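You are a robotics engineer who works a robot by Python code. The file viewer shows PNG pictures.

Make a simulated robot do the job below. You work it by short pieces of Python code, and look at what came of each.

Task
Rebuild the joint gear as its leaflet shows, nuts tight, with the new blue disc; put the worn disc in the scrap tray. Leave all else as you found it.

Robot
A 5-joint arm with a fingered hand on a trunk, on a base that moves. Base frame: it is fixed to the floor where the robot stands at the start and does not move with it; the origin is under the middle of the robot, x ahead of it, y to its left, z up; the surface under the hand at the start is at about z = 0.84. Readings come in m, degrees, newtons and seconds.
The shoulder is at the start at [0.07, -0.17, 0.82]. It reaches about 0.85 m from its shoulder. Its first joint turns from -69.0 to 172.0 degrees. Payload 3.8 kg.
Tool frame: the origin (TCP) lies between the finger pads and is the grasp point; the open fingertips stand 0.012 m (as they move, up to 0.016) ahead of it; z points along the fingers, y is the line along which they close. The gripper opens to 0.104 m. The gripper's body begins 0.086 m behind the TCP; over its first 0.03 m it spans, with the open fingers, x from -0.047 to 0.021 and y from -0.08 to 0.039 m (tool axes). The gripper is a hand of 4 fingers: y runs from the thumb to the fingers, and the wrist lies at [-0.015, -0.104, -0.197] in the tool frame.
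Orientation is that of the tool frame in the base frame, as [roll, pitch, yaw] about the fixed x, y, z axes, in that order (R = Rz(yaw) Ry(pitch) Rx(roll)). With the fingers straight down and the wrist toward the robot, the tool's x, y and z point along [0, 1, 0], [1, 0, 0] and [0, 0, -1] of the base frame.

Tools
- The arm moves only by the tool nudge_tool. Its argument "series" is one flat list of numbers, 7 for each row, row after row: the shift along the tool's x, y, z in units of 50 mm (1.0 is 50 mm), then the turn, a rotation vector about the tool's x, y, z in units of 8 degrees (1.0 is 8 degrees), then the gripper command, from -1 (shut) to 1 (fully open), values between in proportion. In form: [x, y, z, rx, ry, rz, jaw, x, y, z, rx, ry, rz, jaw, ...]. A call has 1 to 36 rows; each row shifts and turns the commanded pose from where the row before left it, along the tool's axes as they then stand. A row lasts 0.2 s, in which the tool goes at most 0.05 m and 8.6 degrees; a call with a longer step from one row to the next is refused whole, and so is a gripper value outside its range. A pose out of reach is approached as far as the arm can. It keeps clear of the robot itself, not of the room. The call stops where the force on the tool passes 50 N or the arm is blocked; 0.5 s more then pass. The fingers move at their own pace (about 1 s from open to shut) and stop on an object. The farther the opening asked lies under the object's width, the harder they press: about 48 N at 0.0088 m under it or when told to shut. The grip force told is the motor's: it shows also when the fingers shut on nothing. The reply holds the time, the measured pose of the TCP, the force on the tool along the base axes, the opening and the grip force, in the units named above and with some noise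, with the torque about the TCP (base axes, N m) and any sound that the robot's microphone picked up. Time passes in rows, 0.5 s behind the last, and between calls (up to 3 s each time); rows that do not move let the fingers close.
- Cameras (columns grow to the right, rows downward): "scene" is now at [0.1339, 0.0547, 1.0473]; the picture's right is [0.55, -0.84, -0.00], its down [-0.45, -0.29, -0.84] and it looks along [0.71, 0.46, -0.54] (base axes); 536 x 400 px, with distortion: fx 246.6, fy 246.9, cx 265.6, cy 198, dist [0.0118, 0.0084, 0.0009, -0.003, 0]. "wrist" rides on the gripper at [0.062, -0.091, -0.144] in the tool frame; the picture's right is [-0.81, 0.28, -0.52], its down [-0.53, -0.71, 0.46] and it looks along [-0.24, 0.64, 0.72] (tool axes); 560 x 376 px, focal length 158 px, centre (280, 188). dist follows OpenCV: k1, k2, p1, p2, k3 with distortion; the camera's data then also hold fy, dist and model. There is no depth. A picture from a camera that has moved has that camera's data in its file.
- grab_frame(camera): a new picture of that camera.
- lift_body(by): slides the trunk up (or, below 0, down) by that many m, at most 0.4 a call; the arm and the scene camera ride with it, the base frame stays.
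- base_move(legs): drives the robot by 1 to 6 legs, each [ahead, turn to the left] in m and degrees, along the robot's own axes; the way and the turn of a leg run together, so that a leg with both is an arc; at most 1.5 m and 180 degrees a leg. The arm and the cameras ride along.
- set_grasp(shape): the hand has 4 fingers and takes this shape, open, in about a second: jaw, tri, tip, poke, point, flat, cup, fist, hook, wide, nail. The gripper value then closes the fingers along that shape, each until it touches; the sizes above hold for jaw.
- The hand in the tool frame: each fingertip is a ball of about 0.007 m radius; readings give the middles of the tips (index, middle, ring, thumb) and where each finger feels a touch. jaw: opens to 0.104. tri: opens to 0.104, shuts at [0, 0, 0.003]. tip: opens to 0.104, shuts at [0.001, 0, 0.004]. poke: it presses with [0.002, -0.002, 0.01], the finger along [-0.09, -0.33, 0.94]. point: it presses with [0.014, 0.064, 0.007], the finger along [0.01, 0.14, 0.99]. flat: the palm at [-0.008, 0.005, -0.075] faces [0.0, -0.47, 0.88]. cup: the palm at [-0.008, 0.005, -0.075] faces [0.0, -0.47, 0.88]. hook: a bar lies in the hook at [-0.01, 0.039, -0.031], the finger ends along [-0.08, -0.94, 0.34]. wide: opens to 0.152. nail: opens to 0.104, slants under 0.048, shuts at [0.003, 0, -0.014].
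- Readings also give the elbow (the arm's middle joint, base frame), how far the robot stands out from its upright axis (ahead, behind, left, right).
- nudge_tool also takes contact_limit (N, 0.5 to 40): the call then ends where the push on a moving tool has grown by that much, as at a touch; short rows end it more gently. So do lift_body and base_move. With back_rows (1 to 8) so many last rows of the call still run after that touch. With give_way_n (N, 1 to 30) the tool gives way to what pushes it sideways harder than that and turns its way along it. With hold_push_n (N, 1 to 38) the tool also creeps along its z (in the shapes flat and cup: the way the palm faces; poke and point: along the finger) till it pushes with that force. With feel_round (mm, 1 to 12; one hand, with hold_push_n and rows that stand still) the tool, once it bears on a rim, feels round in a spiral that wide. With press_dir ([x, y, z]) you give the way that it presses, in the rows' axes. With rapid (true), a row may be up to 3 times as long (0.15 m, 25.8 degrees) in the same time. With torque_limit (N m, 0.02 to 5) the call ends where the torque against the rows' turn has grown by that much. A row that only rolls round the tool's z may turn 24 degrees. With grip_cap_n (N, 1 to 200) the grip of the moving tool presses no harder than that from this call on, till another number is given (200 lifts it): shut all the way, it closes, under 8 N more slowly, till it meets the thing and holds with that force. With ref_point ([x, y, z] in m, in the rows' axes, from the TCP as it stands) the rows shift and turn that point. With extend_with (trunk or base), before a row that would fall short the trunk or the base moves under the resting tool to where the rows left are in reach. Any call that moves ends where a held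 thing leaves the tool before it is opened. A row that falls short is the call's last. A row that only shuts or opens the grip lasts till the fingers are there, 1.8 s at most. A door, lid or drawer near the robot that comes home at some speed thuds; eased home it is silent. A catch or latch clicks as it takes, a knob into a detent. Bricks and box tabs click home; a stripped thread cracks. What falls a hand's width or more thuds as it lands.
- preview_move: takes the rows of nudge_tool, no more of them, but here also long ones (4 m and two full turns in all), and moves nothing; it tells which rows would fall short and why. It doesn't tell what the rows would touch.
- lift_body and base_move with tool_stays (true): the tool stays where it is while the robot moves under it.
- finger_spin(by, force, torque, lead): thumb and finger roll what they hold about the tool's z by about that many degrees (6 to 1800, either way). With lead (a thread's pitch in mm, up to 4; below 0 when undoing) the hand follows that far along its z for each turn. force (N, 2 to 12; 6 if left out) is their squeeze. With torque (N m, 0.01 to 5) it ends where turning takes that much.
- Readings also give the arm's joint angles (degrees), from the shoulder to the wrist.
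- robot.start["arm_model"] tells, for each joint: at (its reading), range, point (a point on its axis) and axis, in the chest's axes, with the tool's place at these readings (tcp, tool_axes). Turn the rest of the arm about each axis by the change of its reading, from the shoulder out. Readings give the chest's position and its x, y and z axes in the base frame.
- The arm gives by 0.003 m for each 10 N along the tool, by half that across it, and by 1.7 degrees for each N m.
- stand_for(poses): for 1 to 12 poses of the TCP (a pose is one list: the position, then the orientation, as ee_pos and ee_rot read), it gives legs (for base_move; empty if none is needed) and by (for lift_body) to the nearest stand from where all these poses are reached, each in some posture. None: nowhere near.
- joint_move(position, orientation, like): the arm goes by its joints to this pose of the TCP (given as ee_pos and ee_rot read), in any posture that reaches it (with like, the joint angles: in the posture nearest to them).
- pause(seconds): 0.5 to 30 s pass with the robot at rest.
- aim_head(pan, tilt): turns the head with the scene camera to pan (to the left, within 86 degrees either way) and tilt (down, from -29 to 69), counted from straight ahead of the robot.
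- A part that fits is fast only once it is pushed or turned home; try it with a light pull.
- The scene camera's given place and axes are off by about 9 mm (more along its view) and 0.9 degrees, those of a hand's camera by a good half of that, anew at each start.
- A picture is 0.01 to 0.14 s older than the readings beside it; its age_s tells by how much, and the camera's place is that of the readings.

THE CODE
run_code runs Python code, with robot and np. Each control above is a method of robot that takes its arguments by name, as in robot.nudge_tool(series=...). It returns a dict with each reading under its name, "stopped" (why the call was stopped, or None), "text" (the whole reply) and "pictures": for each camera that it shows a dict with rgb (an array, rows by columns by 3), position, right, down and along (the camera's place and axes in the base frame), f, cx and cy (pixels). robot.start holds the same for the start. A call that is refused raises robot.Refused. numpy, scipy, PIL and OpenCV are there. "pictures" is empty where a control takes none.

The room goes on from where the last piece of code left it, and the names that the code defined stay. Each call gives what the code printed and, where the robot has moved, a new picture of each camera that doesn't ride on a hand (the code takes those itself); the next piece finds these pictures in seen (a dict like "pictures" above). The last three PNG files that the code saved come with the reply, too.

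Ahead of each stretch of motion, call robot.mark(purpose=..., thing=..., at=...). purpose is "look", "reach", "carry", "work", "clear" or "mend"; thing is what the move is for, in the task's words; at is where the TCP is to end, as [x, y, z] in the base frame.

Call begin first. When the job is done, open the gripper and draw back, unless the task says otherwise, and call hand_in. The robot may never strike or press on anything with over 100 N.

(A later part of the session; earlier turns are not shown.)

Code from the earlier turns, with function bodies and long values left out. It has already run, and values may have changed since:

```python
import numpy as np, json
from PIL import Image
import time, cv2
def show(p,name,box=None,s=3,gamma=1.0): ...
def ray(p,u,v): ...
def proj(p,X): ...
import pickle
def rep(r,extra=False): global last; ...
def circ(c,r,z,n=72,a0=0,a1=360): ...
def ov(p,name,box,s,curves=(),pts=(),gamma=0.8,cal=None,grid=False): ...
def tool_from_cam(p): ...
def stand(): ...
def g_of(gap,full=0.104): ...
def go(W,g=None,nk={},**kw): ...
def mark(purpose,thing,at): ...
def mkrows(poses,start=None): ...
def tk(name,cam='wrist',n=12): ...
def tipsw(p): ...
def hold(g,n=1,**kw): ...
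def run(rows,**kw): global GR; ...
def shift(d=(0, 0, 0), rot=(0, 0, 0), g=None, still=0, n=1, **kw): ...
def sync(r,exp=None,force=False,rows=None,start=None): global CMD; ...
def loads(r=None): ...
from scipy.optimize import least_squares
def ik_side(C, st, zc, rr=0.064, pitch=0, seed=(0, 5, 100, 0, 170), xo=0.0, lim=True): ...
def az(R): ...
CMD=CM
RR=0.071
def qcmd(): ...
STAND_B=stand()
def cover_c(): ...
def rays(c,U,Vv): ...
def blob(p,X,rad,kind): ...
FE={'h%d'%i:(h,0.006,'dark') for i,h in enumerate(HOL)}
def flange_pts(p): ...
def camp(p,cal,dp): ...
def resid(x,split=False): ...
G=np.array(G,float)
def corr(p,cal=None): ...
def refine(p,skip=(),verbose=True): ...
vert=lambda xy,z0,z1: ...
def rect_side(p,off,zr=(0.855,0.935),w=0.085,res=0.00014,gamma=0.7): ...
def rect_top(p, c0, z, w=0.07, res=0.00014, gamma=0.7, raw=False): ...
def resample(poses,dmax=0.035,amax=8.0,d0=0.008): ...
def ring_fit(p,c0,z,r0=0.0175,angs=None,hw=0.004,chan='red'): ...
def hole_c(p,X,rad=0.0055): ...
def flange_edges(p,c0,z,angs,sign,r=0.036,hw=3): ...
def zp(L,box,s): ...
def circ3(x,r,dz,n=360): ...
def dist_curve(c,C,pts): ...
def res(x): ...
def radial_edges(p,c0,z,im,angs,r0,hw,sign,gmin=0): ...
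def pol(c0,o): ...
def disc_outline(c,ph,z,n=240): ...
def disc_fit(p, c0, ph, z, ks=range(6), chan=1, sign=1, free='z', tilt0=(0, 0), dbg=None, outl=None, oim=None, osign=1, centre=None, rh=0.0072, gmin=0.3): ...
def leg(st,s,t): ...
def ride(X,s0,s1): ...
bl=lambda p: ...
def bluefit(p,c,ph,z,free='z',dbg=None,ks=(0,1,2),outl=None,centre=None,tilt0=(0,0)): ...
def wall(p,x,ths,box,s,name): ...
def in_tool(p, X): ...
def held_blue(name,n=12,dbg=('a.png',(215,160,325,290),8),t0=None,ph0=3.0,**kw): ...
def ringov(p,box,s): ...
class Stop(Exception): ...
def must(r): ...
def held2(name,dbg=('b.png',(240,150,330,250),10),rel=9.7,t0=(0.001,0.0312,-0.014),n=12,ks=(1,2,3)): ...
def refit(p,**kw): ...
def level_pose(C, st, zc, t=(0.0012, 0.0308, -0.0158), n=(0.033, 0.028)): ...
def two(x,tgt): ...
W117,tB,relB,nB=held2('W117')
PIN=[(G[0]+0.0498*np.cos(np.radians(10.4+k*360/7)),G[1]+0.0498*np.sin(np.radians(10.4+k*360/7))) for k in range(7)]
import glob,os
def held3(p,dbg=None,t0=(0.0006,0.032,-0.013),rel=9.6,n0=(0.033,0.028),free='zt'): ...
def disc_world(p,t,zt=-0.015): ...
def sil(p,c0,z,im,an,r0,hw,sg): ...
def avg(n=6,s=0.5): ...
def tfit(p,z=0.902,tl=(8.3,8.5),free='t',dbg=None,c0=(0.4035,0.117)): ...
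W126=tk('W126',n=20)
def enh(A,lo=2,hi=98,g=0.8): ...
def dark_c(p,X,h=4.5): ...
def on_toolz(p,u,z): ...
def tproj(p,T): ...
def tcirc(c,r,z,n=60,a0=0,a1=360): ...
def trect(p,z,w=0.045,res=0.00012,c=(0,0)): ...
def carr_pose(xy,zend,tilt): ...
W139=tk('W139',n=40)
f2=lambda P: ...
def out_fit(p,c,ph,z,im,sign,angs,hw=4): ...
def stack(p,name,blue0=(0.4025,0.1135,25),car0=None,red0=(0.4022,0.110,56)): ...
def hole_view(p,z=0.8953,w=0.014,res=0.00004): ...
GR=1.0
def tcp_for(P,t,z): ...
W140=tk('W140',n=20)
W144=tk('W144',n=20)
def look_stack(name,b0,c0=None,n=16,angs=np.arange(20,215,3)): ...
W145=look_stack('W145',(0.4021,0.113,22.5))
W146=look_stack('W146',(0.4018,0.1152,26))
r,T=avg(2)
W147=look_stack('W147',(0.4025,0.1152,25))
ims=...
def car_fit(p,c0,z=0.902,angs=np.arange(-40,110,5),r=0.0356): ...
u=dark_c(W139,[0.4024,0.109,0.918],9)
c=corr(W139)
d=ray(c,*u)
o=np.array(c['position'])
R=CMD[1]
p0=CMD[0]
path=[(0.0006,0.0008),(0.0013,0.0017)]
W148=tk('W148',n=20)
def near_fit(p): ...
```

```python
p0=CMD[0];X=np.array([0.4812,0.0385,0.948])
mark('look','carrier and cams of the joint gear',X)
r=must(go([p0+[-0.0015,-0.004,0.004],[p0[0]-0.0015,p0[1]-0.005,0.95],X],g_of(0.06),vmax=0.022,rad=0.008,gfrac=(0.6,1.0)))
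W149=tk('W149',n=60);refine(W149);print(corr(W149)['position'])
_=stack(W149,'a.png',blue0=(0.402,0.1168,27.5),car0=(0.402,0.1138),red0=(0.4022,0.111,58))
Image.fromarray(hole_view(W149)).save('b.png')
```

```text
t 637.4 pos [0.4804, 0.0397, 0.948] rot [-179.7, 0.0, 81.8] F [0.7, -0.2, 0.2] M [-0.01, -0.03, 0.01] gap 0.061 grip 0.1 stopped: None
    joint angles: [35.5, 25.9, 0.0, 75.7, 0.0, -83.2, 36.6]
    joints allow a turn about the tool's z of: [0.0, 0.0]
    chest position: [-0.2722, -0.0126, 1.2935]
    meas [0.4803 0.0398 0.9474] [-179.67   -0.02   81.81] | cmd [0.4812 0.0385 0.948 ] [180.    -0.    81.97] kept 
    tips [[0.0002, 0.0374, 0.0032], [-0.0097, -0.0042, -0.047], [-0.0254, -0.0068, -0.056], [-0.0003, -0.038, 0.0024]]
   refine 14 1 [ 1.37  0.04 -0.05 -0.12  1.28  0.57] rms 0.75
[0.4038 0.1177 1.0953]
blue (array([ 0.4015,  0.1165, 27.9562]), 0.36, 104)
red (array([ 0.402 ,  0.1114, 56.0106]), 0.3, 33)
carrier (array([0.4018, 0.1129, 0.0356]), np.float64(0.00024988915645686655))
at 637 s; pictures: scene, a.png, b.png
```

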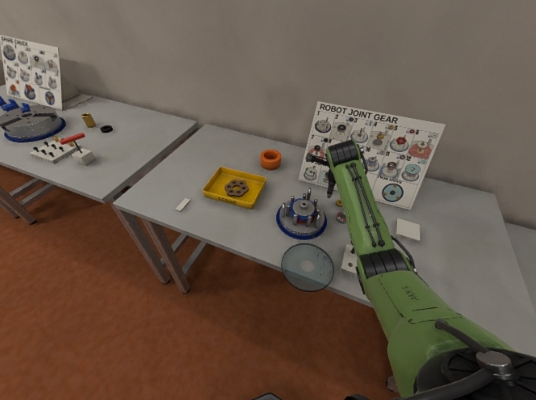

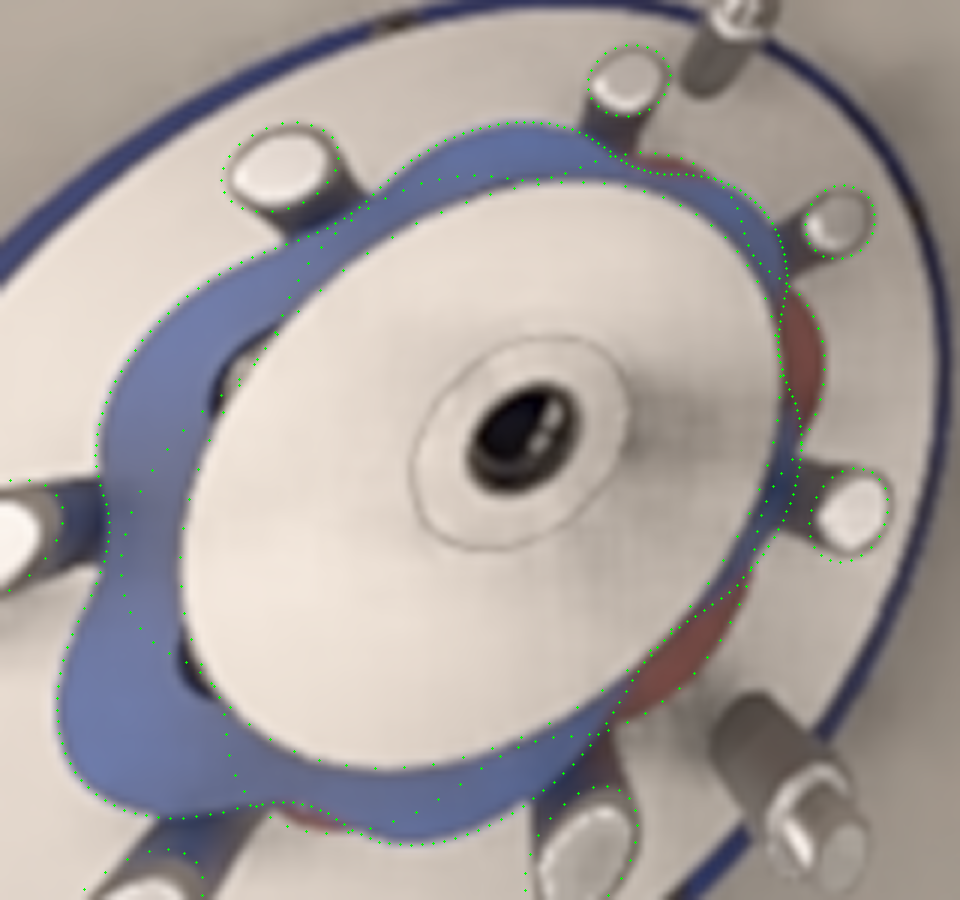

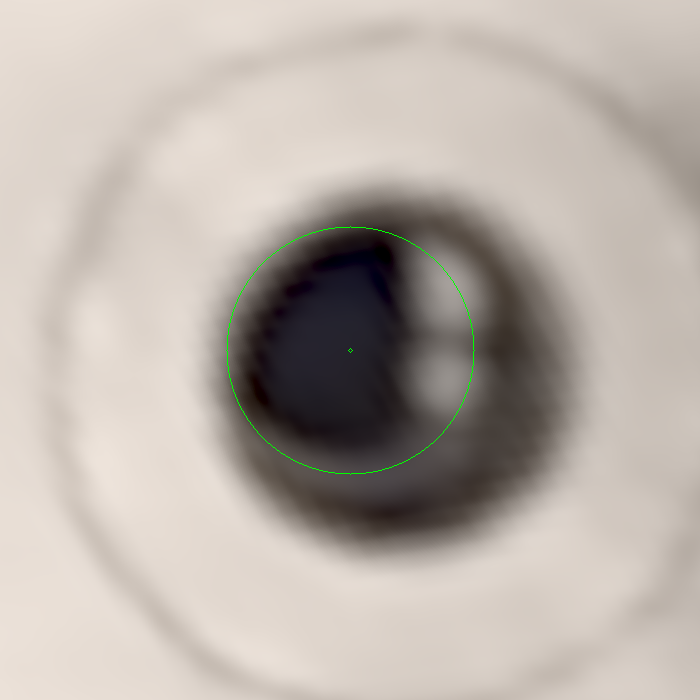

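```python
fs=sorted(glob.glob('pic_*.pkl'),key=os.path.getmtime)
for fn in fs[:70]:
    p=pickle.load(open(fn,'rb'))
    if 'r' in p: print(fn[4:-4],p['r']['clock'],p['r']['ee_pos'],p['r']['ee_rot'],p['r']['shape'],p['r']['finger_gap'])
    else: print(fn)
```

```text
pic_S0.pkl
pic_S1.pkl
pic_W0.pkl
pic_S2.pkl
pic_W2.pkl
pic_S3.pkl
pic_W3.pkl
pic_S4.pkl
pic_W4.pkl
W5 18.8 [0.4022, 0.1116, 0.9574] [-180.0, 0.0, 116.8] tri 0.0509
W6 22.6 [0.4031, 0.1126, 0.931] [179.7, 0.1, 116.6] tri 0.0257
W7 24.5 [0.4027, 0.111, 0.9654] [179.8, 0.0, 116.7] tri 0.0247
S7 24.5 [0.4027, 0.111, 0.9654] [179.8, 0.0, 116.7] tri 0.0247
W8 27.8 [0.4029, 0.1122, 0.9441] [179.6, 0.0, 116.6] tri 0.024
W9 31.2 [0.4029, 0.1128, 0.9315] [179.6, 0.0, 116.6] tri 0.0266
W10 33.4 [0.4029, 0.1128, 0.9314] [179.6, 0.0, 116.6] tri 0.0447
W11 42.1 [0.4022, 0.1126, 0.9422] [178.6, 0.1, 116.5] tri 0.0282
W12 44.8 [0.4013, 0.1115, 0.9512] [178.6, 0.1, 116.5] tri 0.0282
S12 44.8 [0.4013, 0.1115, 0.9512] [178.6, 0.1, 116.5] tri 0.0282
W13 48.5 [0.4008, 0.1102, 0.9556] [178.5, 0.2, 116.4] tri 0.0282
S13 48.5 [0.4008, 0.1102, 0.9556] [178.5, 0.2, 116.4] tri 0.0282
W14 49.6 [0.4014, 0.1085, 0.9561] [178.5, 0.0, 116.0] tri 0.0285
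W15 54.2 [0.4026, 0.1113, 0.9579] [-179.9, 0.2, 117.0] tri 0.0462
W16 60.5 [0.4018, 0.1144, 0.9477] [178.9, 0.3, 116.8] tri 0.0047
W17 71.9 [0.4069, 0.1148, 0.953] [178.7, 0.1, 116.5] tri 0.0262
S17 71.9 [0.4069, 0.1148, 0.953] [178.7, 0.1, 116.5] tri 0.0262
W18 75.0 [0.408, 0.1158, 0.9598] [-179.5, 0.0, 116.5] tri 0.0253
S18 75.0 [0.408, 0.1158, 0.9598] [-179.5, 0.0, 116.5] tri 0.0253
W19 79.9 [0.4036, 0.112, 0.9456] [178.2, 0.1, 116.5] tri 0.0253
W20 89.3 [0.4091, 0.1117, 0.9542] [179.9, 0.3, 116.8] tri 0.0202
S20 89.3 [0.4091, 0.1117, 0.9542] [179.9, 0.3, 116.8] tri 0.0202
W21 91.0 [0.41, 0.1142, 0.9645] [179.8, 0.2, 116.7] tri 0.0201
S21 91.0 [0.41, 0.1142, 0.9645] [179.8, 0.2, 116.7] tri 0.0201
W22 92.5 [0.4033, 0.1122, 0.9662] [178.2, 0.2, 116.8] tri 0.0229
S22 92.5 [0.4033, 0.1122, 0.9662] [178.2, 0.2, 116.8] tri 0.0229
W23 98.6 [0.4033, 0.1124, 1.041] [178.3, 0.2, 116.7] tri 0.0222
S23 98.6 [0.4033, 0.1124, 1.041] [178.3, 0.2, 116.7] tri 0.0222
W24 101.4 [0.3191, -0.0766, 0.956] [177.2, 0.1, 83.1] tri 0.0228
S24 101.4 [0.3191, -0.0766, 0.956] [177.2, 0.1, 83.1] tri 0.0228
W25 102.9 [0.3182, -0.0748, 0.947] [177.1, 0.2, 84.1] tri 0.0219
S25 102.9 [0.3182, -0.0748, 0.947] [177.1, 0.2, 84.1] tri 0.0219
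W26 105.3 [0.3175, -0.0761, 0.931] [177.0, 0.0, 84.8] tri 0.0218
S26 105.3 [0.3175, -0.0761, 0.931] [177.0, 0.0, 84.8] tri 0.0218
W27 107.3 [0.3064, -0.0731, 0.9304] [168.7, 2.3, 94.3] tri 0.0226
W28 108.9 [0.3064, -0.0731, 0.93] [168.1, 2.3, 94.7] tri 0.0564
W29 111.8 [0.3659, 0.0565, 0.9756] [179.9, 0.0, 108.6] tip 0.0903
S29 111.8 [0.3659, 0.0565, 0.9756] [179.9, 0.0, 108.6] tip 0.0903
W30 119.5 [0.367, 0.0535, 0.9311] [180.0, 0.0, 108.6] tip 0.049
W31 123.0 [0.3673, 0.0535, 0.9309] [179.9, 0.0, 108.6] tip 0.0268
W32 130.0 [0.367, 0.0532, 0.9311] [180.0, 0.0, 108.6] tip 0.0349
W33 152.7 [0.3669, 0.0535, 0.931] [180.0, 0.0, 108.6] tip 0.0371
W34 206.1 [0.3663, 0.0547, 0.9551] [179.9, 0.0, 108.6] tip 0.0268
W35 210.4 [0.5154, -0.0959, 0.8528] [179.9, -0.1, 79.7] tip 0.0257
W36 213.4 [0.4689, 0.1079, 0.9494] [180.0, 0.1, 111.4] tip 0.0426
S36 213.4 [0.4689, 0.1079, 0.9494] [180.0, 0.1, 111.4] tip 0.0426
W37 292.5 [0.4695, 0.1099, 0.9562] [179.9, 0.0, 111.4] tip 0.0251
W38 300.2 [0.3697, 0.1714, 0.9496] [-179.8, 0.0, 128.8] tip 0.0417
tmp 378.1 [0.3717, 0.172, 0.9365] [180.0, -0.1, 128.7] tip 0.0364
W39 380.8 [0.3728, 0.1713, 0.9536] [180.0, -0.1, 128.7] tip 0.0238
W40 385.1 [0.5167, -0.0045, 0.8521] [179.9, -0.1, 93.3] tip 0.0235
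W41 390.0 [0.4118, 0.0922, 0.9595] [180.0, -0.1, 112.1] wide 0.1521
S41 390.0 [0.4118, 0.0922, 0.9595] [180.0, -0.1, 112.1] wide 0.1521
W42 391.1 [0.414, 0.087, 0.9189] [-176.0, 0.1, 111.7] wide 0.1521
W43 392.6 [0.4134, 0.0872, 0.8979] [-175.9, 0.1, 111.7] wide 0.1521
W44 393.9 [0.4137, 0.0873, 0.8978] [-175.9, 0.1, 111.7] wide 0.1433
W45 397.1 [0.4133, 0.088, 0.9024] [-175.7, 0.1, 111.4] wide 0.1387
W46 398.6 [0.4143, 0.088, 0.905] [-175.6, 0.0, 111.5] wide 0.138
W60 398.6 [0.4143, 0.088, 0.905] [-175.6, 0.0, 111.5] wide 0.138
S60 398.6 [0.4143, 0.088, 0.905] [-175.6, 0.0, 111.5] wide 0.138
S61 403.5 [0.3069, 0.2018, 1.0097] [-179.9, -0.1, 125.5] tri 0.095
at 637 s; pictures: none, as the robot has not moved
```

```python
L=lambda nm:pickle.load(open('pic_%s.pkl'%nm,'rb'))
def crop(p,X,h=30,s=8,g=0.55):
    u=proj(corr(p),X)[0];b=(max(0,int(u[0])-h),max(0,int(u[1])-h),int(u[0])+h,int(u[1])+h);a=ov(p,None,b,s,gamma=g);o=np.zeros((2*h*s,2*h*s,3),np.uint8);o[:a.shape[0],:a.shape[1]]=a;return o
ims=[]
p=L('W23');ims.append(crop(p,[0.403,0.114,0.985]))
p=L('W24');ims.append(crop(p,[0.319,-0.07,0.90]))
p=L('W28');ims.append(crop(p,[0.315,-0.067,0.89]))
p=L('S23');ims.append(crop(p,[0.403,0.114,0.985],h=20,s=12))
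ims.append(crop(W126,[0.315,-0.067,0.875]))
ims.append(crop(W144,[0.315,-0.067,0.87]))
Image.fromarray(np.vstack([np.hstack(ims[:3]),np.hstack(ims[3:])])).save('a.png')
ims=[]
for nm in ('W88','W89','W83','W117','W126','W132'):
    p=L(nm);refine(p,verbose=False);print(nm,np.round(corr(p)['position'],3));ims.append(hole_view(p,w=0.018,res=0.00008))
Image.fromarray(np.vstack([np.hstack(ims[:3]),np.hstack(ims[3:])])).save('b.png')
```

```text
W88 [0.325 0.097 1.117]
W89 [0.294 0.143 1.073]
W83 [0.301 0.139 1.098]
W117 [0.255 0.217 1.106]
W126 [0.331 0.097 1.114]
W132 [0.3   0.157 1.107]
at 637 s; pictures: a.png, b.png
```

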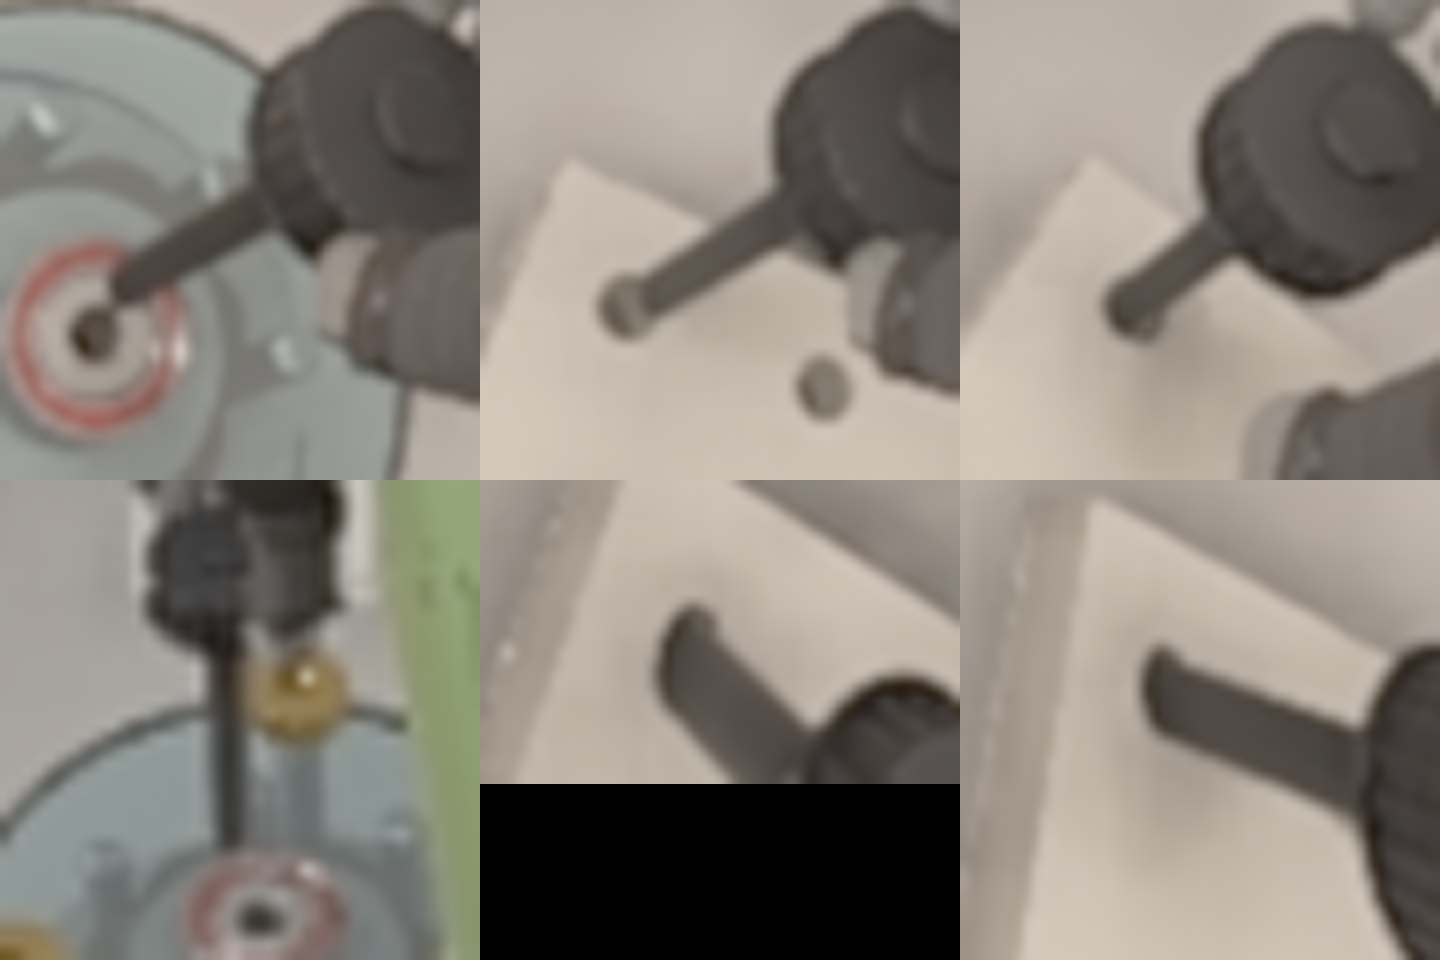

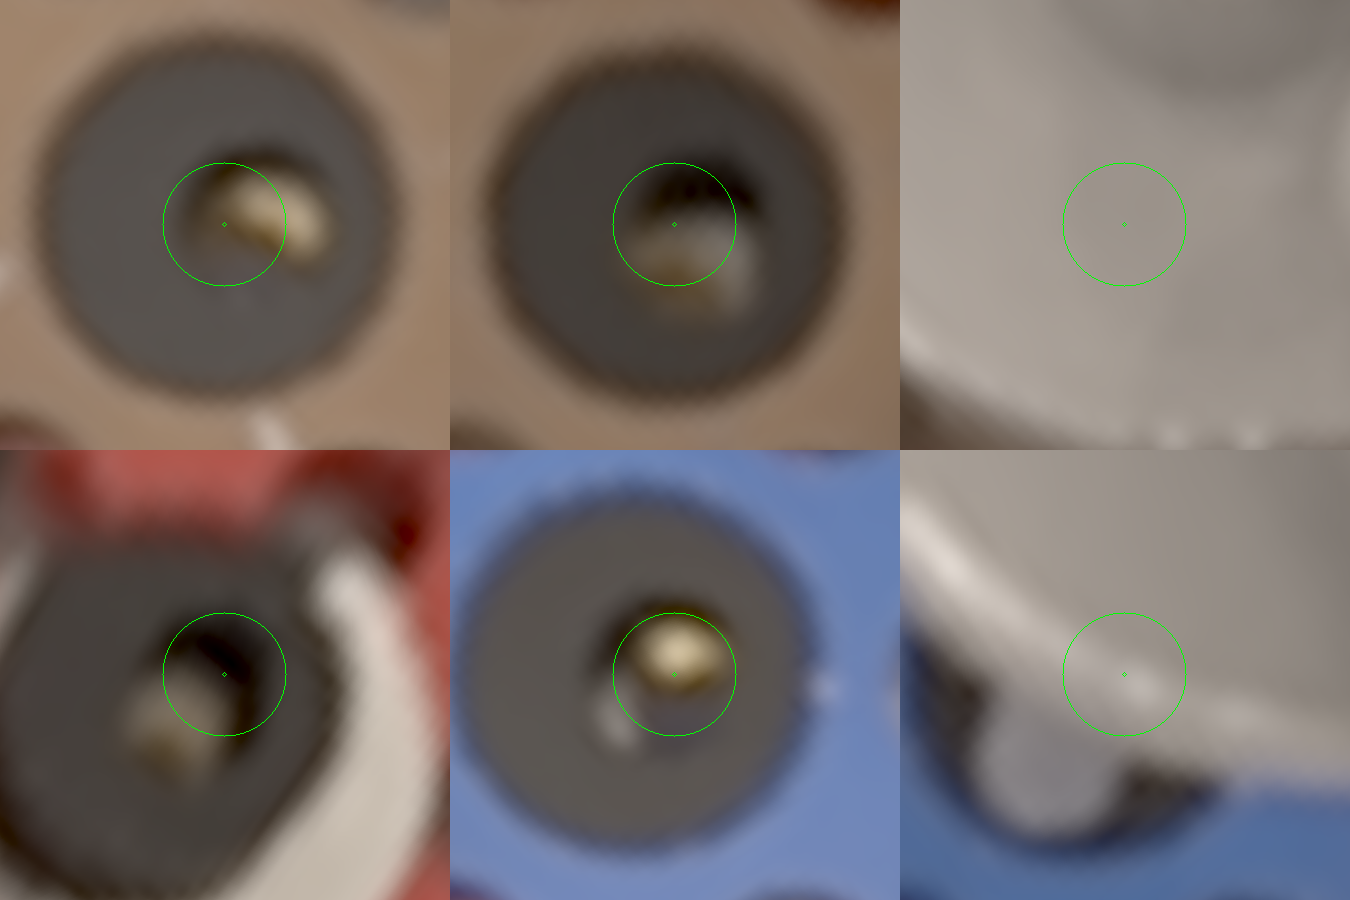

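```python
p0=CMD[0]
r=must(go([p0+[-0.004,-0.016,-0.004]],GR,vmax=0.012))
W150=tk('W150',n=80);refine(W150);print(corr(W150)['position'])
_=stack(W150,None,blue0=(0.402,0.1168,27.5),car0=(0.402,0.1138),red0=(0.4022,0.111,58))
Image.fromarray(np.hstack([hole_view(p,w=0.011,res=0.00005) for p in (W139,W149,W150)])).save('a.png')
for p in (W149,W150):
    u=proj(corr(p),[G[0],G[1],0.8953])[0];print(u)
Image.fromarray(np.hstack([np.clip(cv2.resize(p['rgb'][int(u[1])-11:int(u[1])+12,int(u[0])-11:int(u[0])+12].astype(np.float32),None,fx=20,fy=20,interpolation=cv2.INTER_NEAREST)*1.5,0,255).astype(np.uint8) for p,u in [(p,proj(corr(p),[G[0],G[1],0.8953])[0]) for p in (W139,W149,W150)]])).save('b.png')
```

```text
t 638.9 pos [0.4761, 0.0236, 0.9441] rot [180.0, 0.2, 79.0] F [0.3, 0.9, -0.5] M [0.01, -0.05, -0.01] gap 0.061 grip 0.0 stopped: None
    joint angles: [33.5, 27.4, 0.0, 77.8, 0.0, -84.4, 39.4]
    joints allow a turn about the tool's z of: [0.0, 0.0]
    chest position: [-0.2723, -0.0127, 1.2935]
    meas [0.4767 0.0236 0.9445] [-179.99    0.12   78.99] | cmd [0.4772 0.0225 0.944 ] [180.    -0.    78.82] kept 
    tips [[0.0002, 0.0374, 0.0032], [-0.0097, -0.0042, -0.047], [-0.0254, -0.0068, -0.056], [-0.0003, -0.038, 0.0024]]
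   refine 12 1 [-0.18 -0.44 -0.28  0.76 -0.23 -0.18] rms 0.47
[0.4028 0.1055 1.092 ]
blue (array([ 0.4014,  0.1165, 27.7988]), 0.41, 107)
red (array([ 0.402 ,  0.1115, 56.0628]), 0.18, 32)
carrier (array([0.4017, 0.1129, 0.0355]), np.float64(0.0001774433991336033))
[169.6881 288.9017]
[153.9116 286.3512]
at 639 s; pictures: scene, a.png, b.png
```

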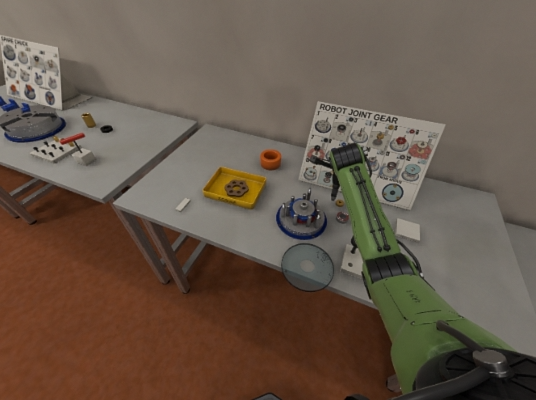

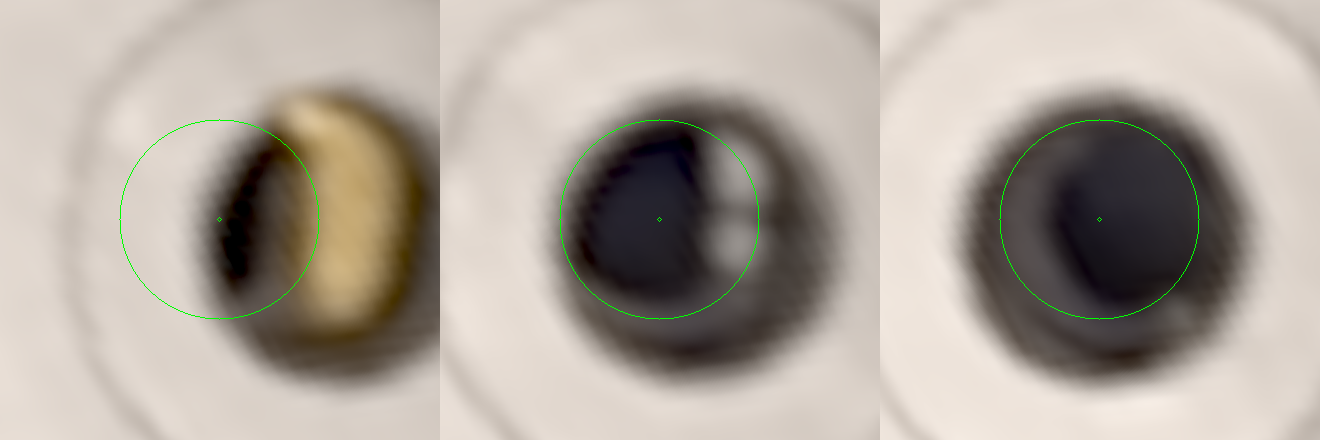

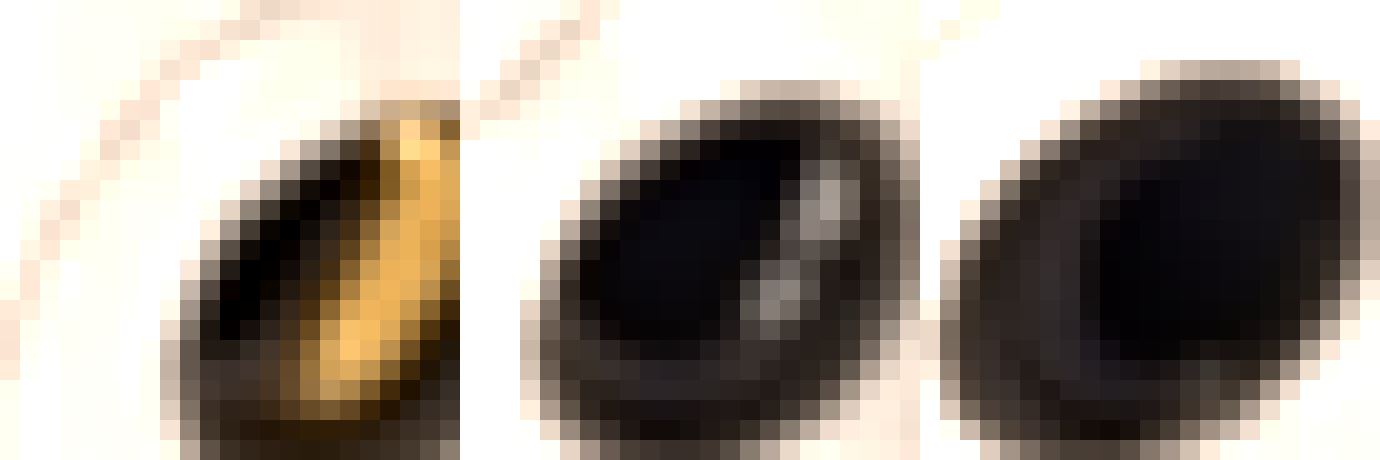

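```python
for p in (W140,W148,W117,W149,W150):
    try: print(np.round(corr(p)['position'],3),[ (np.round(ring_fit(p,(0.453,-0.018),z)[0],4),ring_fit(p,(0.453,-0.018),z)[2]) for z in (0.851,0.853)])
    except Exception as e: print('x',e)
st,zc=stand()
for s_ in (STAND_B[0],st):
    out=[]
    for C,pt in (([0.234,0.05,0.8422],1.2),([0.4014,0.1137,0.9145],3.4),([0.4014,0.1137,0.9145],0)):
        e,q,p,R,Pj=ik_side(C,s_,zc,rr=RR,pitch=pt,seed=(0,10,105,-45,-165));print(np.round(s_,3),round(e,5),np.round(q,1),round(az(R),2),np.round(p,4),np.round(Pj,3).tolist())
```

```text
[0.27  0.183 1.073] [(array([ 0.4572, -0.0216,  0.0167]), 22), (array([ 0.4555, -0.0197,  0.0166]), 23)]
code76:21: RuntimeWarning: Mean of empty slice.
  f=least_squares(lambda x:np.linalg.norm(Q-x[:2],axis=1)-x[2],[*Q.mean(0),0.05],loss='soft_l1',f_scale=0.0004);return f.x,np.std(f.fun)
numpy/_core/_methods.py:144: RuntimeWarning: invalid value encountered in scalar divide
  ret = ret.dtype.type(ret / rcount)
x Value after * must be an iterable, not numpy.float64
[0.255 0.217 1.106] [(array([ 0.457 , -0.0217,  0.0169]), 23), (array([ 0.4554, -0.0198,  0.0167]), 23)]
[0.404 0.118 1.095] [(array([ 0.4551, -0.0204,  0.0172]), 14), (array([ 0.4546, -0.0193,  0.017 ]), 14)]
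[0.403 0.105 1.092] [(array([ 0.4541, -0.0201,  0.0166]), 12), (array([ 0.4537, -0.019 ,  0.0164]), 12)]
[-0.271 -0.012 33.94 ] 0.0 [ -34.5   11.3  118.7  -30.  -168.6] 33.62 [0.1749 0.0107 0.8422] [[-0.157, -0.056, 1.294], [-0.119, -0.113, 1.294], [-0.218, -0.26, 1.003], [0.001, -0.087, 0.943], [0.038, -0.063, 0.91]]
[-0.271 -0.012 33.94 ] 0.0 [  -3.9   11.4  109.7  -50.1 -166.3] 27.0 [0.3381 0.0815 0.9145] [[-0.157, -0.056, 1.294], [-0.119, -0.113, 1.294], [-0.075, -0.165, 0.96], [0.15, 0.003, 1.007], [0.191, 0.023, 0.977]]
[-0.271 -0.012 33.94 ] 0.0 [  -2.3   10.9  110.6  -56.1 -166.4] 26.07 [0.3376 0.0825 0.9145] [[-0.157, -0.056, 1.294], [-0.119, -0.113, 1.294], [-0.069, -0.157, 0.959], [0.154, 0.009, 1.019], [0.193, 0.029, 0.986]]
[-0.272 -0.013 38.316] 0.0 [ -38.6   21.9  118.2  -25.2 -158.9] 39.67 [0.1794 0.0047 0.8422] [[-0.155, -0.048, 1.294], [-0.112, -0.102, 1.294], [-0.17, -0.309, 1.029], [0.016, -0.111, 0.943], [0.051, -0.083, 0.91]]
[-0.272 -0.013 38.316] 0.0 [  -7.3   18.7  111.4  -49.4 -157.5] 27.89 [0.3386 0.0805 0.9145] [[-0.155, -0.048, 1.294], [-0.112, -0.102, 1.294], [-0.054, -0.195, 0.971], [0.152, -0.001, 1.007], [0.193, 0.02, 0.977]]
[-0.272 -0.013 38.316] 0.0 [  -5.5   17.6  112.4  -55.8 -157.8] 26.28 [0.3377 0.0823 0.9145] [[-0.155, -0.048, 1.294], [-0.112, -0.102, 1.294], [-0.05, -0.184, 0.969], [0.154, 0.008, 1.019], [0.194, 0.028, 0.986]]
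at 639 s; pictures: none, as the robot has not moved
```

```python
BC=np.array([0.4543,-0.0188])
mark('reach','red bearing',[BC[0],BC[1],0.8525])
r=must(rep(robot.base_move(legs=[[0,float(33.94-st[2])]])));sync(r);st,zc=stand();print(st,zc)
r=rep(robot.set_grasp(shape='tri'));GR=1.0
r=must(go([[BC[0],BC[1],0.905],[BC[0],BC[1],0.878]],g_of(0.056),vmax=0.02,rad=0.015,gfrac=(0,0.9)))
W151=tk('W151',n=20);refine(W151);f=ring_fit(W151,BC,0.854);print(f,in_tool(W151,[f[0][0],f[0][1],0.854]))
ov(W151,'a.png',(225,160,335,290),7,curves=[circ(BC,0.021,0.854)],pts=tipsw(W151),gamma=0.7);None
```

```text
t 639.9 pos [0.4779, -0.0345, 0.9456] rot [180.0, 0.2, 74.3] F [0.8, -0.5, 0.5] M [0.0, 0.03, -0.02] gap 0.061 grip 0.0 stopped: None
    joint angles: [33.5, 27.4, 0.0, 77.8, 0.0, -84.5, 39.7]
    chest position: [-0.2709, -0.0107, 1.2942]
    meas [ 0.4778 -0.0339  0.9449] [-179.97    0.12   74.29] | cmd [ 0.4772 -0.035   0.945 ] [-179.96    0.01   74.32] read 
    tips [[0.0002, 0.0374, 0.0032], [-0.0097, -0.0042, -0.047], [-0.0254, -0.0068, -0.056], [-0.0003, -0.038, 0.0024]]
(-0.2709, -0.0107, np.float64(33.89505196790616)) 1.2942
t 640.8 pos [0.4776, -0.0349, 0.9456] rot [-179.9, 0.1, 74.4] F [-1.3, -0.8, -0.5] M [0.02, 0.01, 0.0] gap 0.0957 grip 0.0 stopped: None
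    joint angles: [33.5, 27.4, 0.0, 77.8, 0.0, -84.5, 39.7]
    chest position: [-0.2734, -0.0111, 1.2939]
t 642.5 pos [0.4534, -0.0201, 0.8775] rot [-179.9, -0.1, 80.2] F [0.7, -0.6, 0.1] M [-0.02, 0.0, 0.02] gap 0.0553 grip 0.0 stopped: None
    joint angles: [26.7, 24.5, 0.0, 76.8, 0.0, -75.2, 38.2]
    joints allow a turn about the tool's z of: [0.0, 0.0]
    chest position: [-0.2734, -0.0112, 1.2939]
    meas [ 0.4539 -0.018   0.8779] [-179.91   -0.03   80.18] | cmd [ 0.4543 -0.0188  0.878 ] [-180.     -0.     80.01] kept 
    tips [[0.0097, 0.0336, 0.0039], [-0.0081, 0.034, 0.0032], [-0.0253, -0.0064, -0.0561], [-0.0002, -0.036, 0.0029]]
   refine 5 0 [ 0.59  0.52  2.38 -0.83  0.72  0.07] rms 6.01
(array([ 0.4557, -0.0188,  0.0171]), np.float64(0.00022919766078246788), 33) [-0.0016  0.0006  0.0261]
at 643 s; pictures: scene, a.png
```

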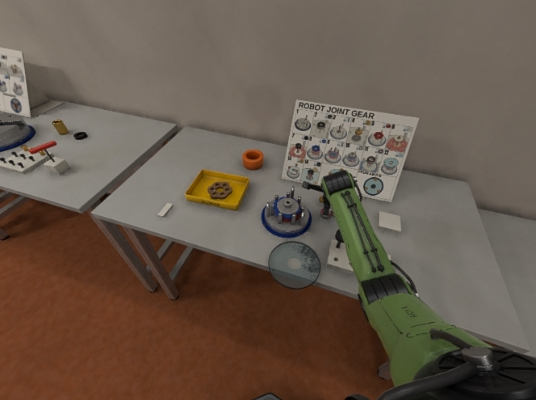

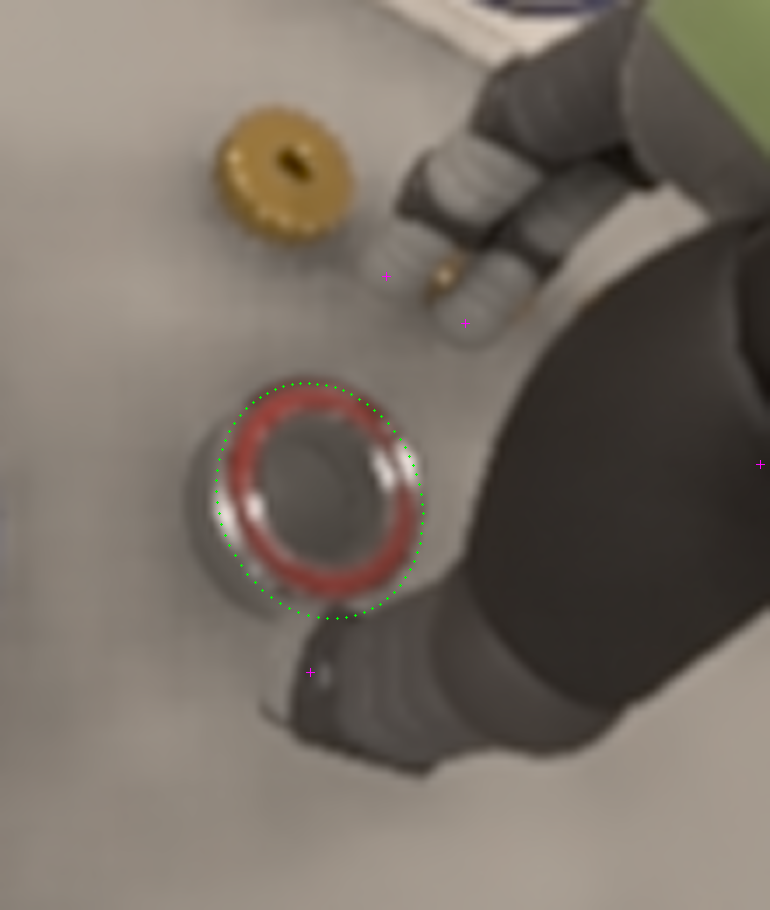

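```python
P=CMD[0]-0.0008*CMD[1][:,0]
r=must(go([[P[0],P[1],0.853]],GR,vmax=0.012))
r=hold(-1,1,grip_cap_n=16)
mark('carry','red bearing',[G[0],G[1],0.9145])
r=must(go([[P[0],P[1],0.866]],-1,vmax=0.006))
W152=tk('W152',n=20)
def bear_in_tool(p,zt=-0.001,t0=(0,0)):
    q=dict(p);q.pop('dp',None);a,R=tool_from_cam(q);X=a+R@np.array([t0[0],t0[1],zt]);f=ring_fit(q,X[:2],X[2]);t=in_tool(q,[f[0][0],f[0][1],X[2]]);print('   bearing in tool',np.round(t,4),'r',round(f[0][2],4),f[1:]);return t
tb=bear_in_tool(W152)
show(W152,'a.png',box=(235,170,325,280),s=8,gamma=0.7)
```

```text
t 643.6 pos [0.4541, -0.0199, 0.8528] rot [-179.9, 0.0, 81.3] F [-0.1, -0.2, -0.2] M [-0.01, 0.0, -0.01] gap 0.0554 grip 0.2 stopped: None
    joint angles: [25.7, 23.9, 0.0, 73.3, 0.0, -70.5, 37.8]
    joints allow a turn about the tool's z of: [0.0, 0.0]
    chest position: [-0.2734, -0.0112, 1.2939]
    meas [ 0.4533 -0.019   0.8526] [-179.8    -0.06   81.22] | cmd [ 0.4542 -0.0196  0.853 ] [180.    -0.    81.35] kept 
    tips [[0.0089, 0.0352, 0.0048], [-0.0087, 0.035, 0.0041], [-0.0251, -0.0071, -0.0543], [-0.0002, -0.036, 0.0029]]
t 645.0 pos [0.4543, -0.0199, 0.853] rot [-179.9, 0.0, 81.3] F [-0.1, 0.3, -0.3] M [0.0, -0.01, 0.0] gap 0.0341 grip 11.9 stopped: None
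    mean force: [0.19, -0.11, 0.21]
    touch: [[0.0073, 0.0186, 0.0042], [-0.0057, 0.0183, 0.0043], -, [-0.0005, -0.022, 0.0033]]
    joint angles: [25.7, 24.0, 0.0, 73.3, 0.0, -70.5, 37.8]
    joints allow a turn about the tool's z of: [0.0, 0.0]
    chest position: [-0.2734, -0.0112, 1.2939]
    meas [ 0.4536 -0.0194  0.8528] [-179.83   -0.04   81.21] | cmd [ 0.4542 -0.0196  0.853 ] [180.    -0.    81.35] kept 
    tips [[0.0087, 0.0237, 0.0037], [-0.0096, 0.0222, 0.0034], [-0.0248, -0.0067, -0.057], [-0.0001, -0.0272, 0.003]]
t 646.0 pos [0.4541, -0.0192, 0.8662] rot [-179.8, 0.0, 80.6] F [0.8, -0.1, -1.2] M [0.02, 0.01, 0.02] gap 0.0328 grip 16.1 stopped: None
    touch: [[0.0069, 0.0189, 0.0037], [-0.0073, 0.0187, 0.0035], -, [0.0006, -0.0213, 0.0025]]
    joint angles: [26.1, 24.3, 0.0, 75.3, 0.0, -73.0, 38.1]
    joints allow a turn about the tool's z of: [0.0, 0.0]
    chest position: [-0.2733, -0.0111, 1.2939]
    meas [ 0.4538 -0.0187  0.8657] [-179.8    -0.02   80.61] | cmd [ 0.4542 -0.0196  0.866 ] [-180.     -0.     80.58] kept 
    tips [[0.0087, 0.0237, 0.0037], [-0.0096, 0.0222, 0.0034], [-0.025, -0.005, -0.0652], [0.0004, -0.0259, 0.0029]]
   bearing in tool [ 0.0008 -0.0006 -0.001 ] r 0.0168 (np.float64(0.0004387658394704483), 34)
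at 646 s; pictures: scene, a.png
```

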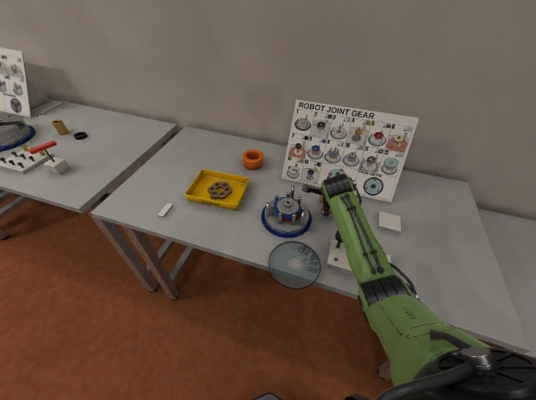

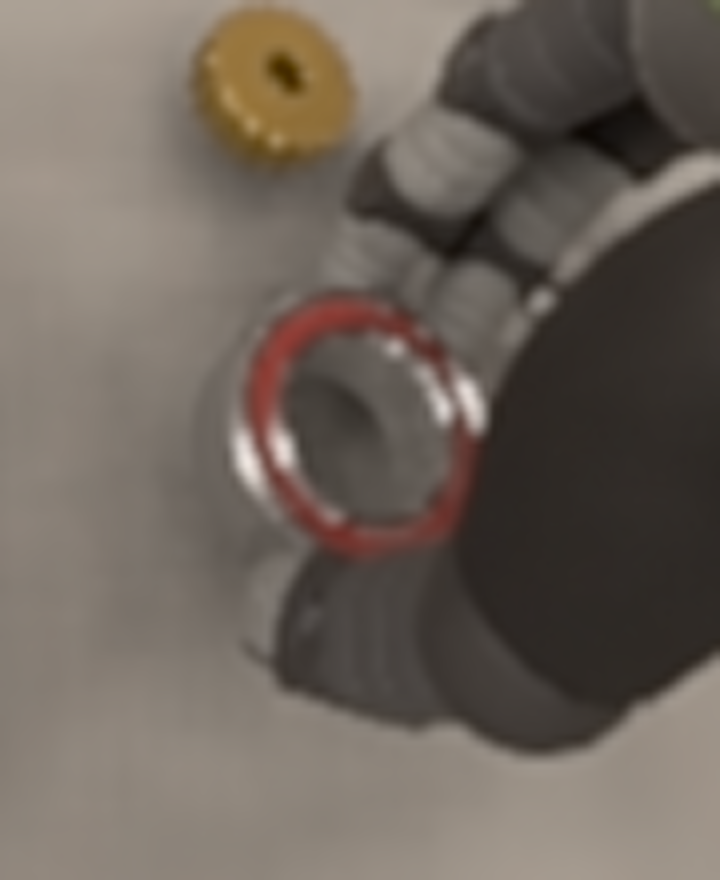

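```python
CAR=np.array([0.4018,0.1129]);TBR=np.array([0.0004,-0.0006,0.0])
X=tcp_for(CAR,TBR,0.933)+[-0.0003,-0.0005,0];print(X)
p0=CMD[0]
r=must(go([[p0[0],p0[1],0.95],[X[0],X[1],0.95],X],-1,vmax=0.022,rad=0.025))
W153=tk('W153',n=24);refine(W153,skip=tuple(FE));tb=bear_in_tool(W153)
a,R=tool_from_cam(W153);f=ring_fit(W153,X[:2],a[2]+W153['dp'][2]+0.001);print('bearing world',f,'tcp',a+W153['dp'][:3])
print(car_fit(W153,CAR,angs=np.arange(30,110,4)))
ov(W153,'a.png',(205,150,335,290),7,curves=[circ(CAR,0.0356,0.902),circ(CAR,0.0125,0.918,40),circ(f[0][:2],0.021,a[2]+0.001)],gamma=0.7);None
```

```text
[0.4022 0.1121 0.933 ]
t 649.0 pos [0.4023, 0.1121, 0.9321] rot [-180.0, -0.2, 103.1] F [0.1, 0.4, -0.8] M [-0.02, -0.01, 0.01] gap 0.0323 grip 15.9 stopped: None
    touch: [[0.0078, 0.0192, 0.004], [-0.0076, 0.018, 0.0042], -, [0.0002, -0.0214, 0.0036]]
    joint angles: [30.2, 12.3, 0.0, 88.0, 0.0, -83.1, 18.0]
    joints allow a turn about the tool's z of: [0.0, 0.0]
    chest position: [-0.2732, -0.0113, 1.2939]
    meas [0.402  0.1129 0.9327] [179.99  -0.16 103.12] | cmd [0.4022 0.1121 0.933 ] [180.     0.   103.02] kept 
    tips [[0.0087, 0.0237, 0.0037], [-0.0096, 0.0222, 0.0034], [-0.0254, -0.0038, -0.0659], [0.0004, -0.0259, 0.0029]]
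   refine 17 0 [-0.11 -0.3   0.18  0.42  0.29  0.18] rms 2.99
   bearing in tool [ 0.0009 -0.0004 -0.001 ] r 0.0167 (np.float64(0.0004702592216305594), 34)
bearing world (array([0.4016, 0.1131, 0.0167]), np.float64(0.0004720494475443548), 34) tcp [0.4021 0.1124 0.933 ]
(array([0.4017, 0.1143]), 0.22, 20)
at 649 s; pictures: scene, a.png
```

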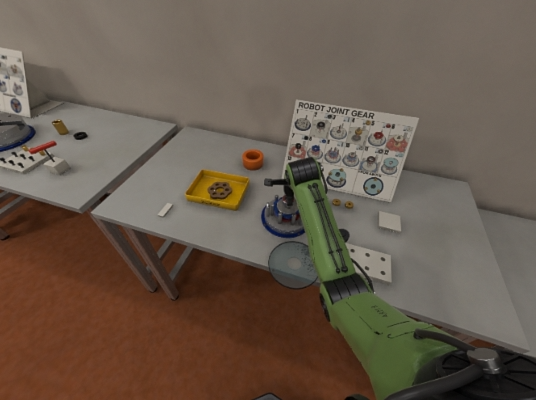

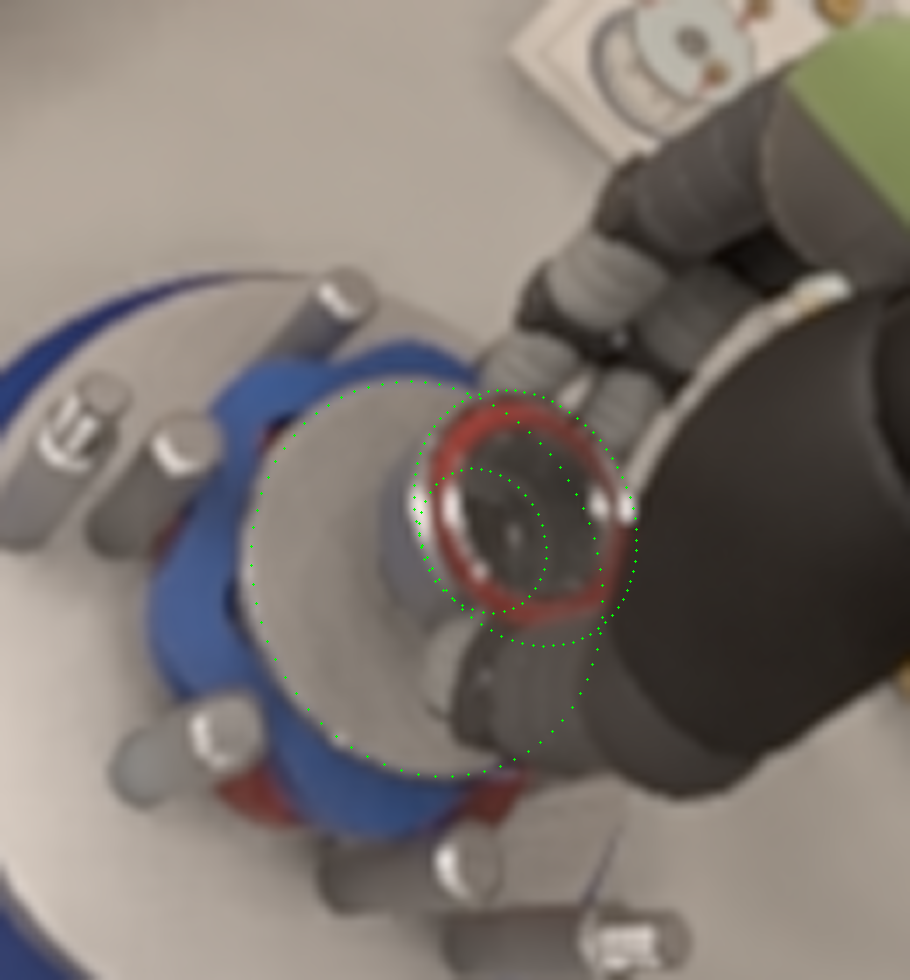

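```python
r=shift((0.0001,-0.0001,0.9165-CMD[0][2]),n=8,contact_limit=3);loads()
W154=tk('W154',n=16);refine(W154,skip=tuple(FE));tb=bear_in_tool(W154)
ov(W154,'a.png',(205,150,335,290),7,curves=[circ(G,0.0356,0.902),circ(G,0.0125,0.918,40)],gamma=0.7);None
```

```text
t 651.0 pos [0.402, 0.1119, 0.923] rot [-179.9, -0.2, 103.1] F [0.1, 2.4, -1.5] M [0.0, -0.02, 0.01] gap 0.0286 grip 16.0 stopped: stopped in row 7: the force on the tool changed by as much as was asked; the commanded pose now lies on the row's line, as far along as the tool got
    touch: [[0.0086, 0.0174, 0.0034], [-0.0055, 0.0184, 0.01], -, [-0.0013, -0.0206, 0.0024]]
    joint angles: [29.5, 12.3, 0.0, 86.9, 0.0, -81.4, 18.2]
    joints allow a turn about the tool's z of: [0.0, 0.0]
    chest position: [-0.2734, -0.0111, 1.2939]
    stopped in row 7: the force on the tool changed by as much as was asked; the commanded pose now lies on the row's line, as far along as the tool got
    meas [0.4018 0.1123 0.9229] [-179.94   -0.18  103.09] | cmd [0.4023 0.1122 0.922 ] [-179.97    0.    103.02] read 
    tips [[0.0085, 0.0187, 0.0036], [-0.0088, 0.0211, 0.0036], [-0.0254, -0.0038, -0.0659], [-0.0003, -0.0228, 0.0017]]
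    tool F [2.32 0.64 1.5 ] tool M [-0.019 -0.005 -0.01 ]
   refine 16 0 [ 0.3  -0.37 -0.18  0.51  0.45  0.11] rms 2.2
   bearing in tool [-0.0007  0.0002 -0.001 ] r 0.0155 (np.float64(0.0005649984331561197), 24)
at 651 s; pictures: scene, a.png
```

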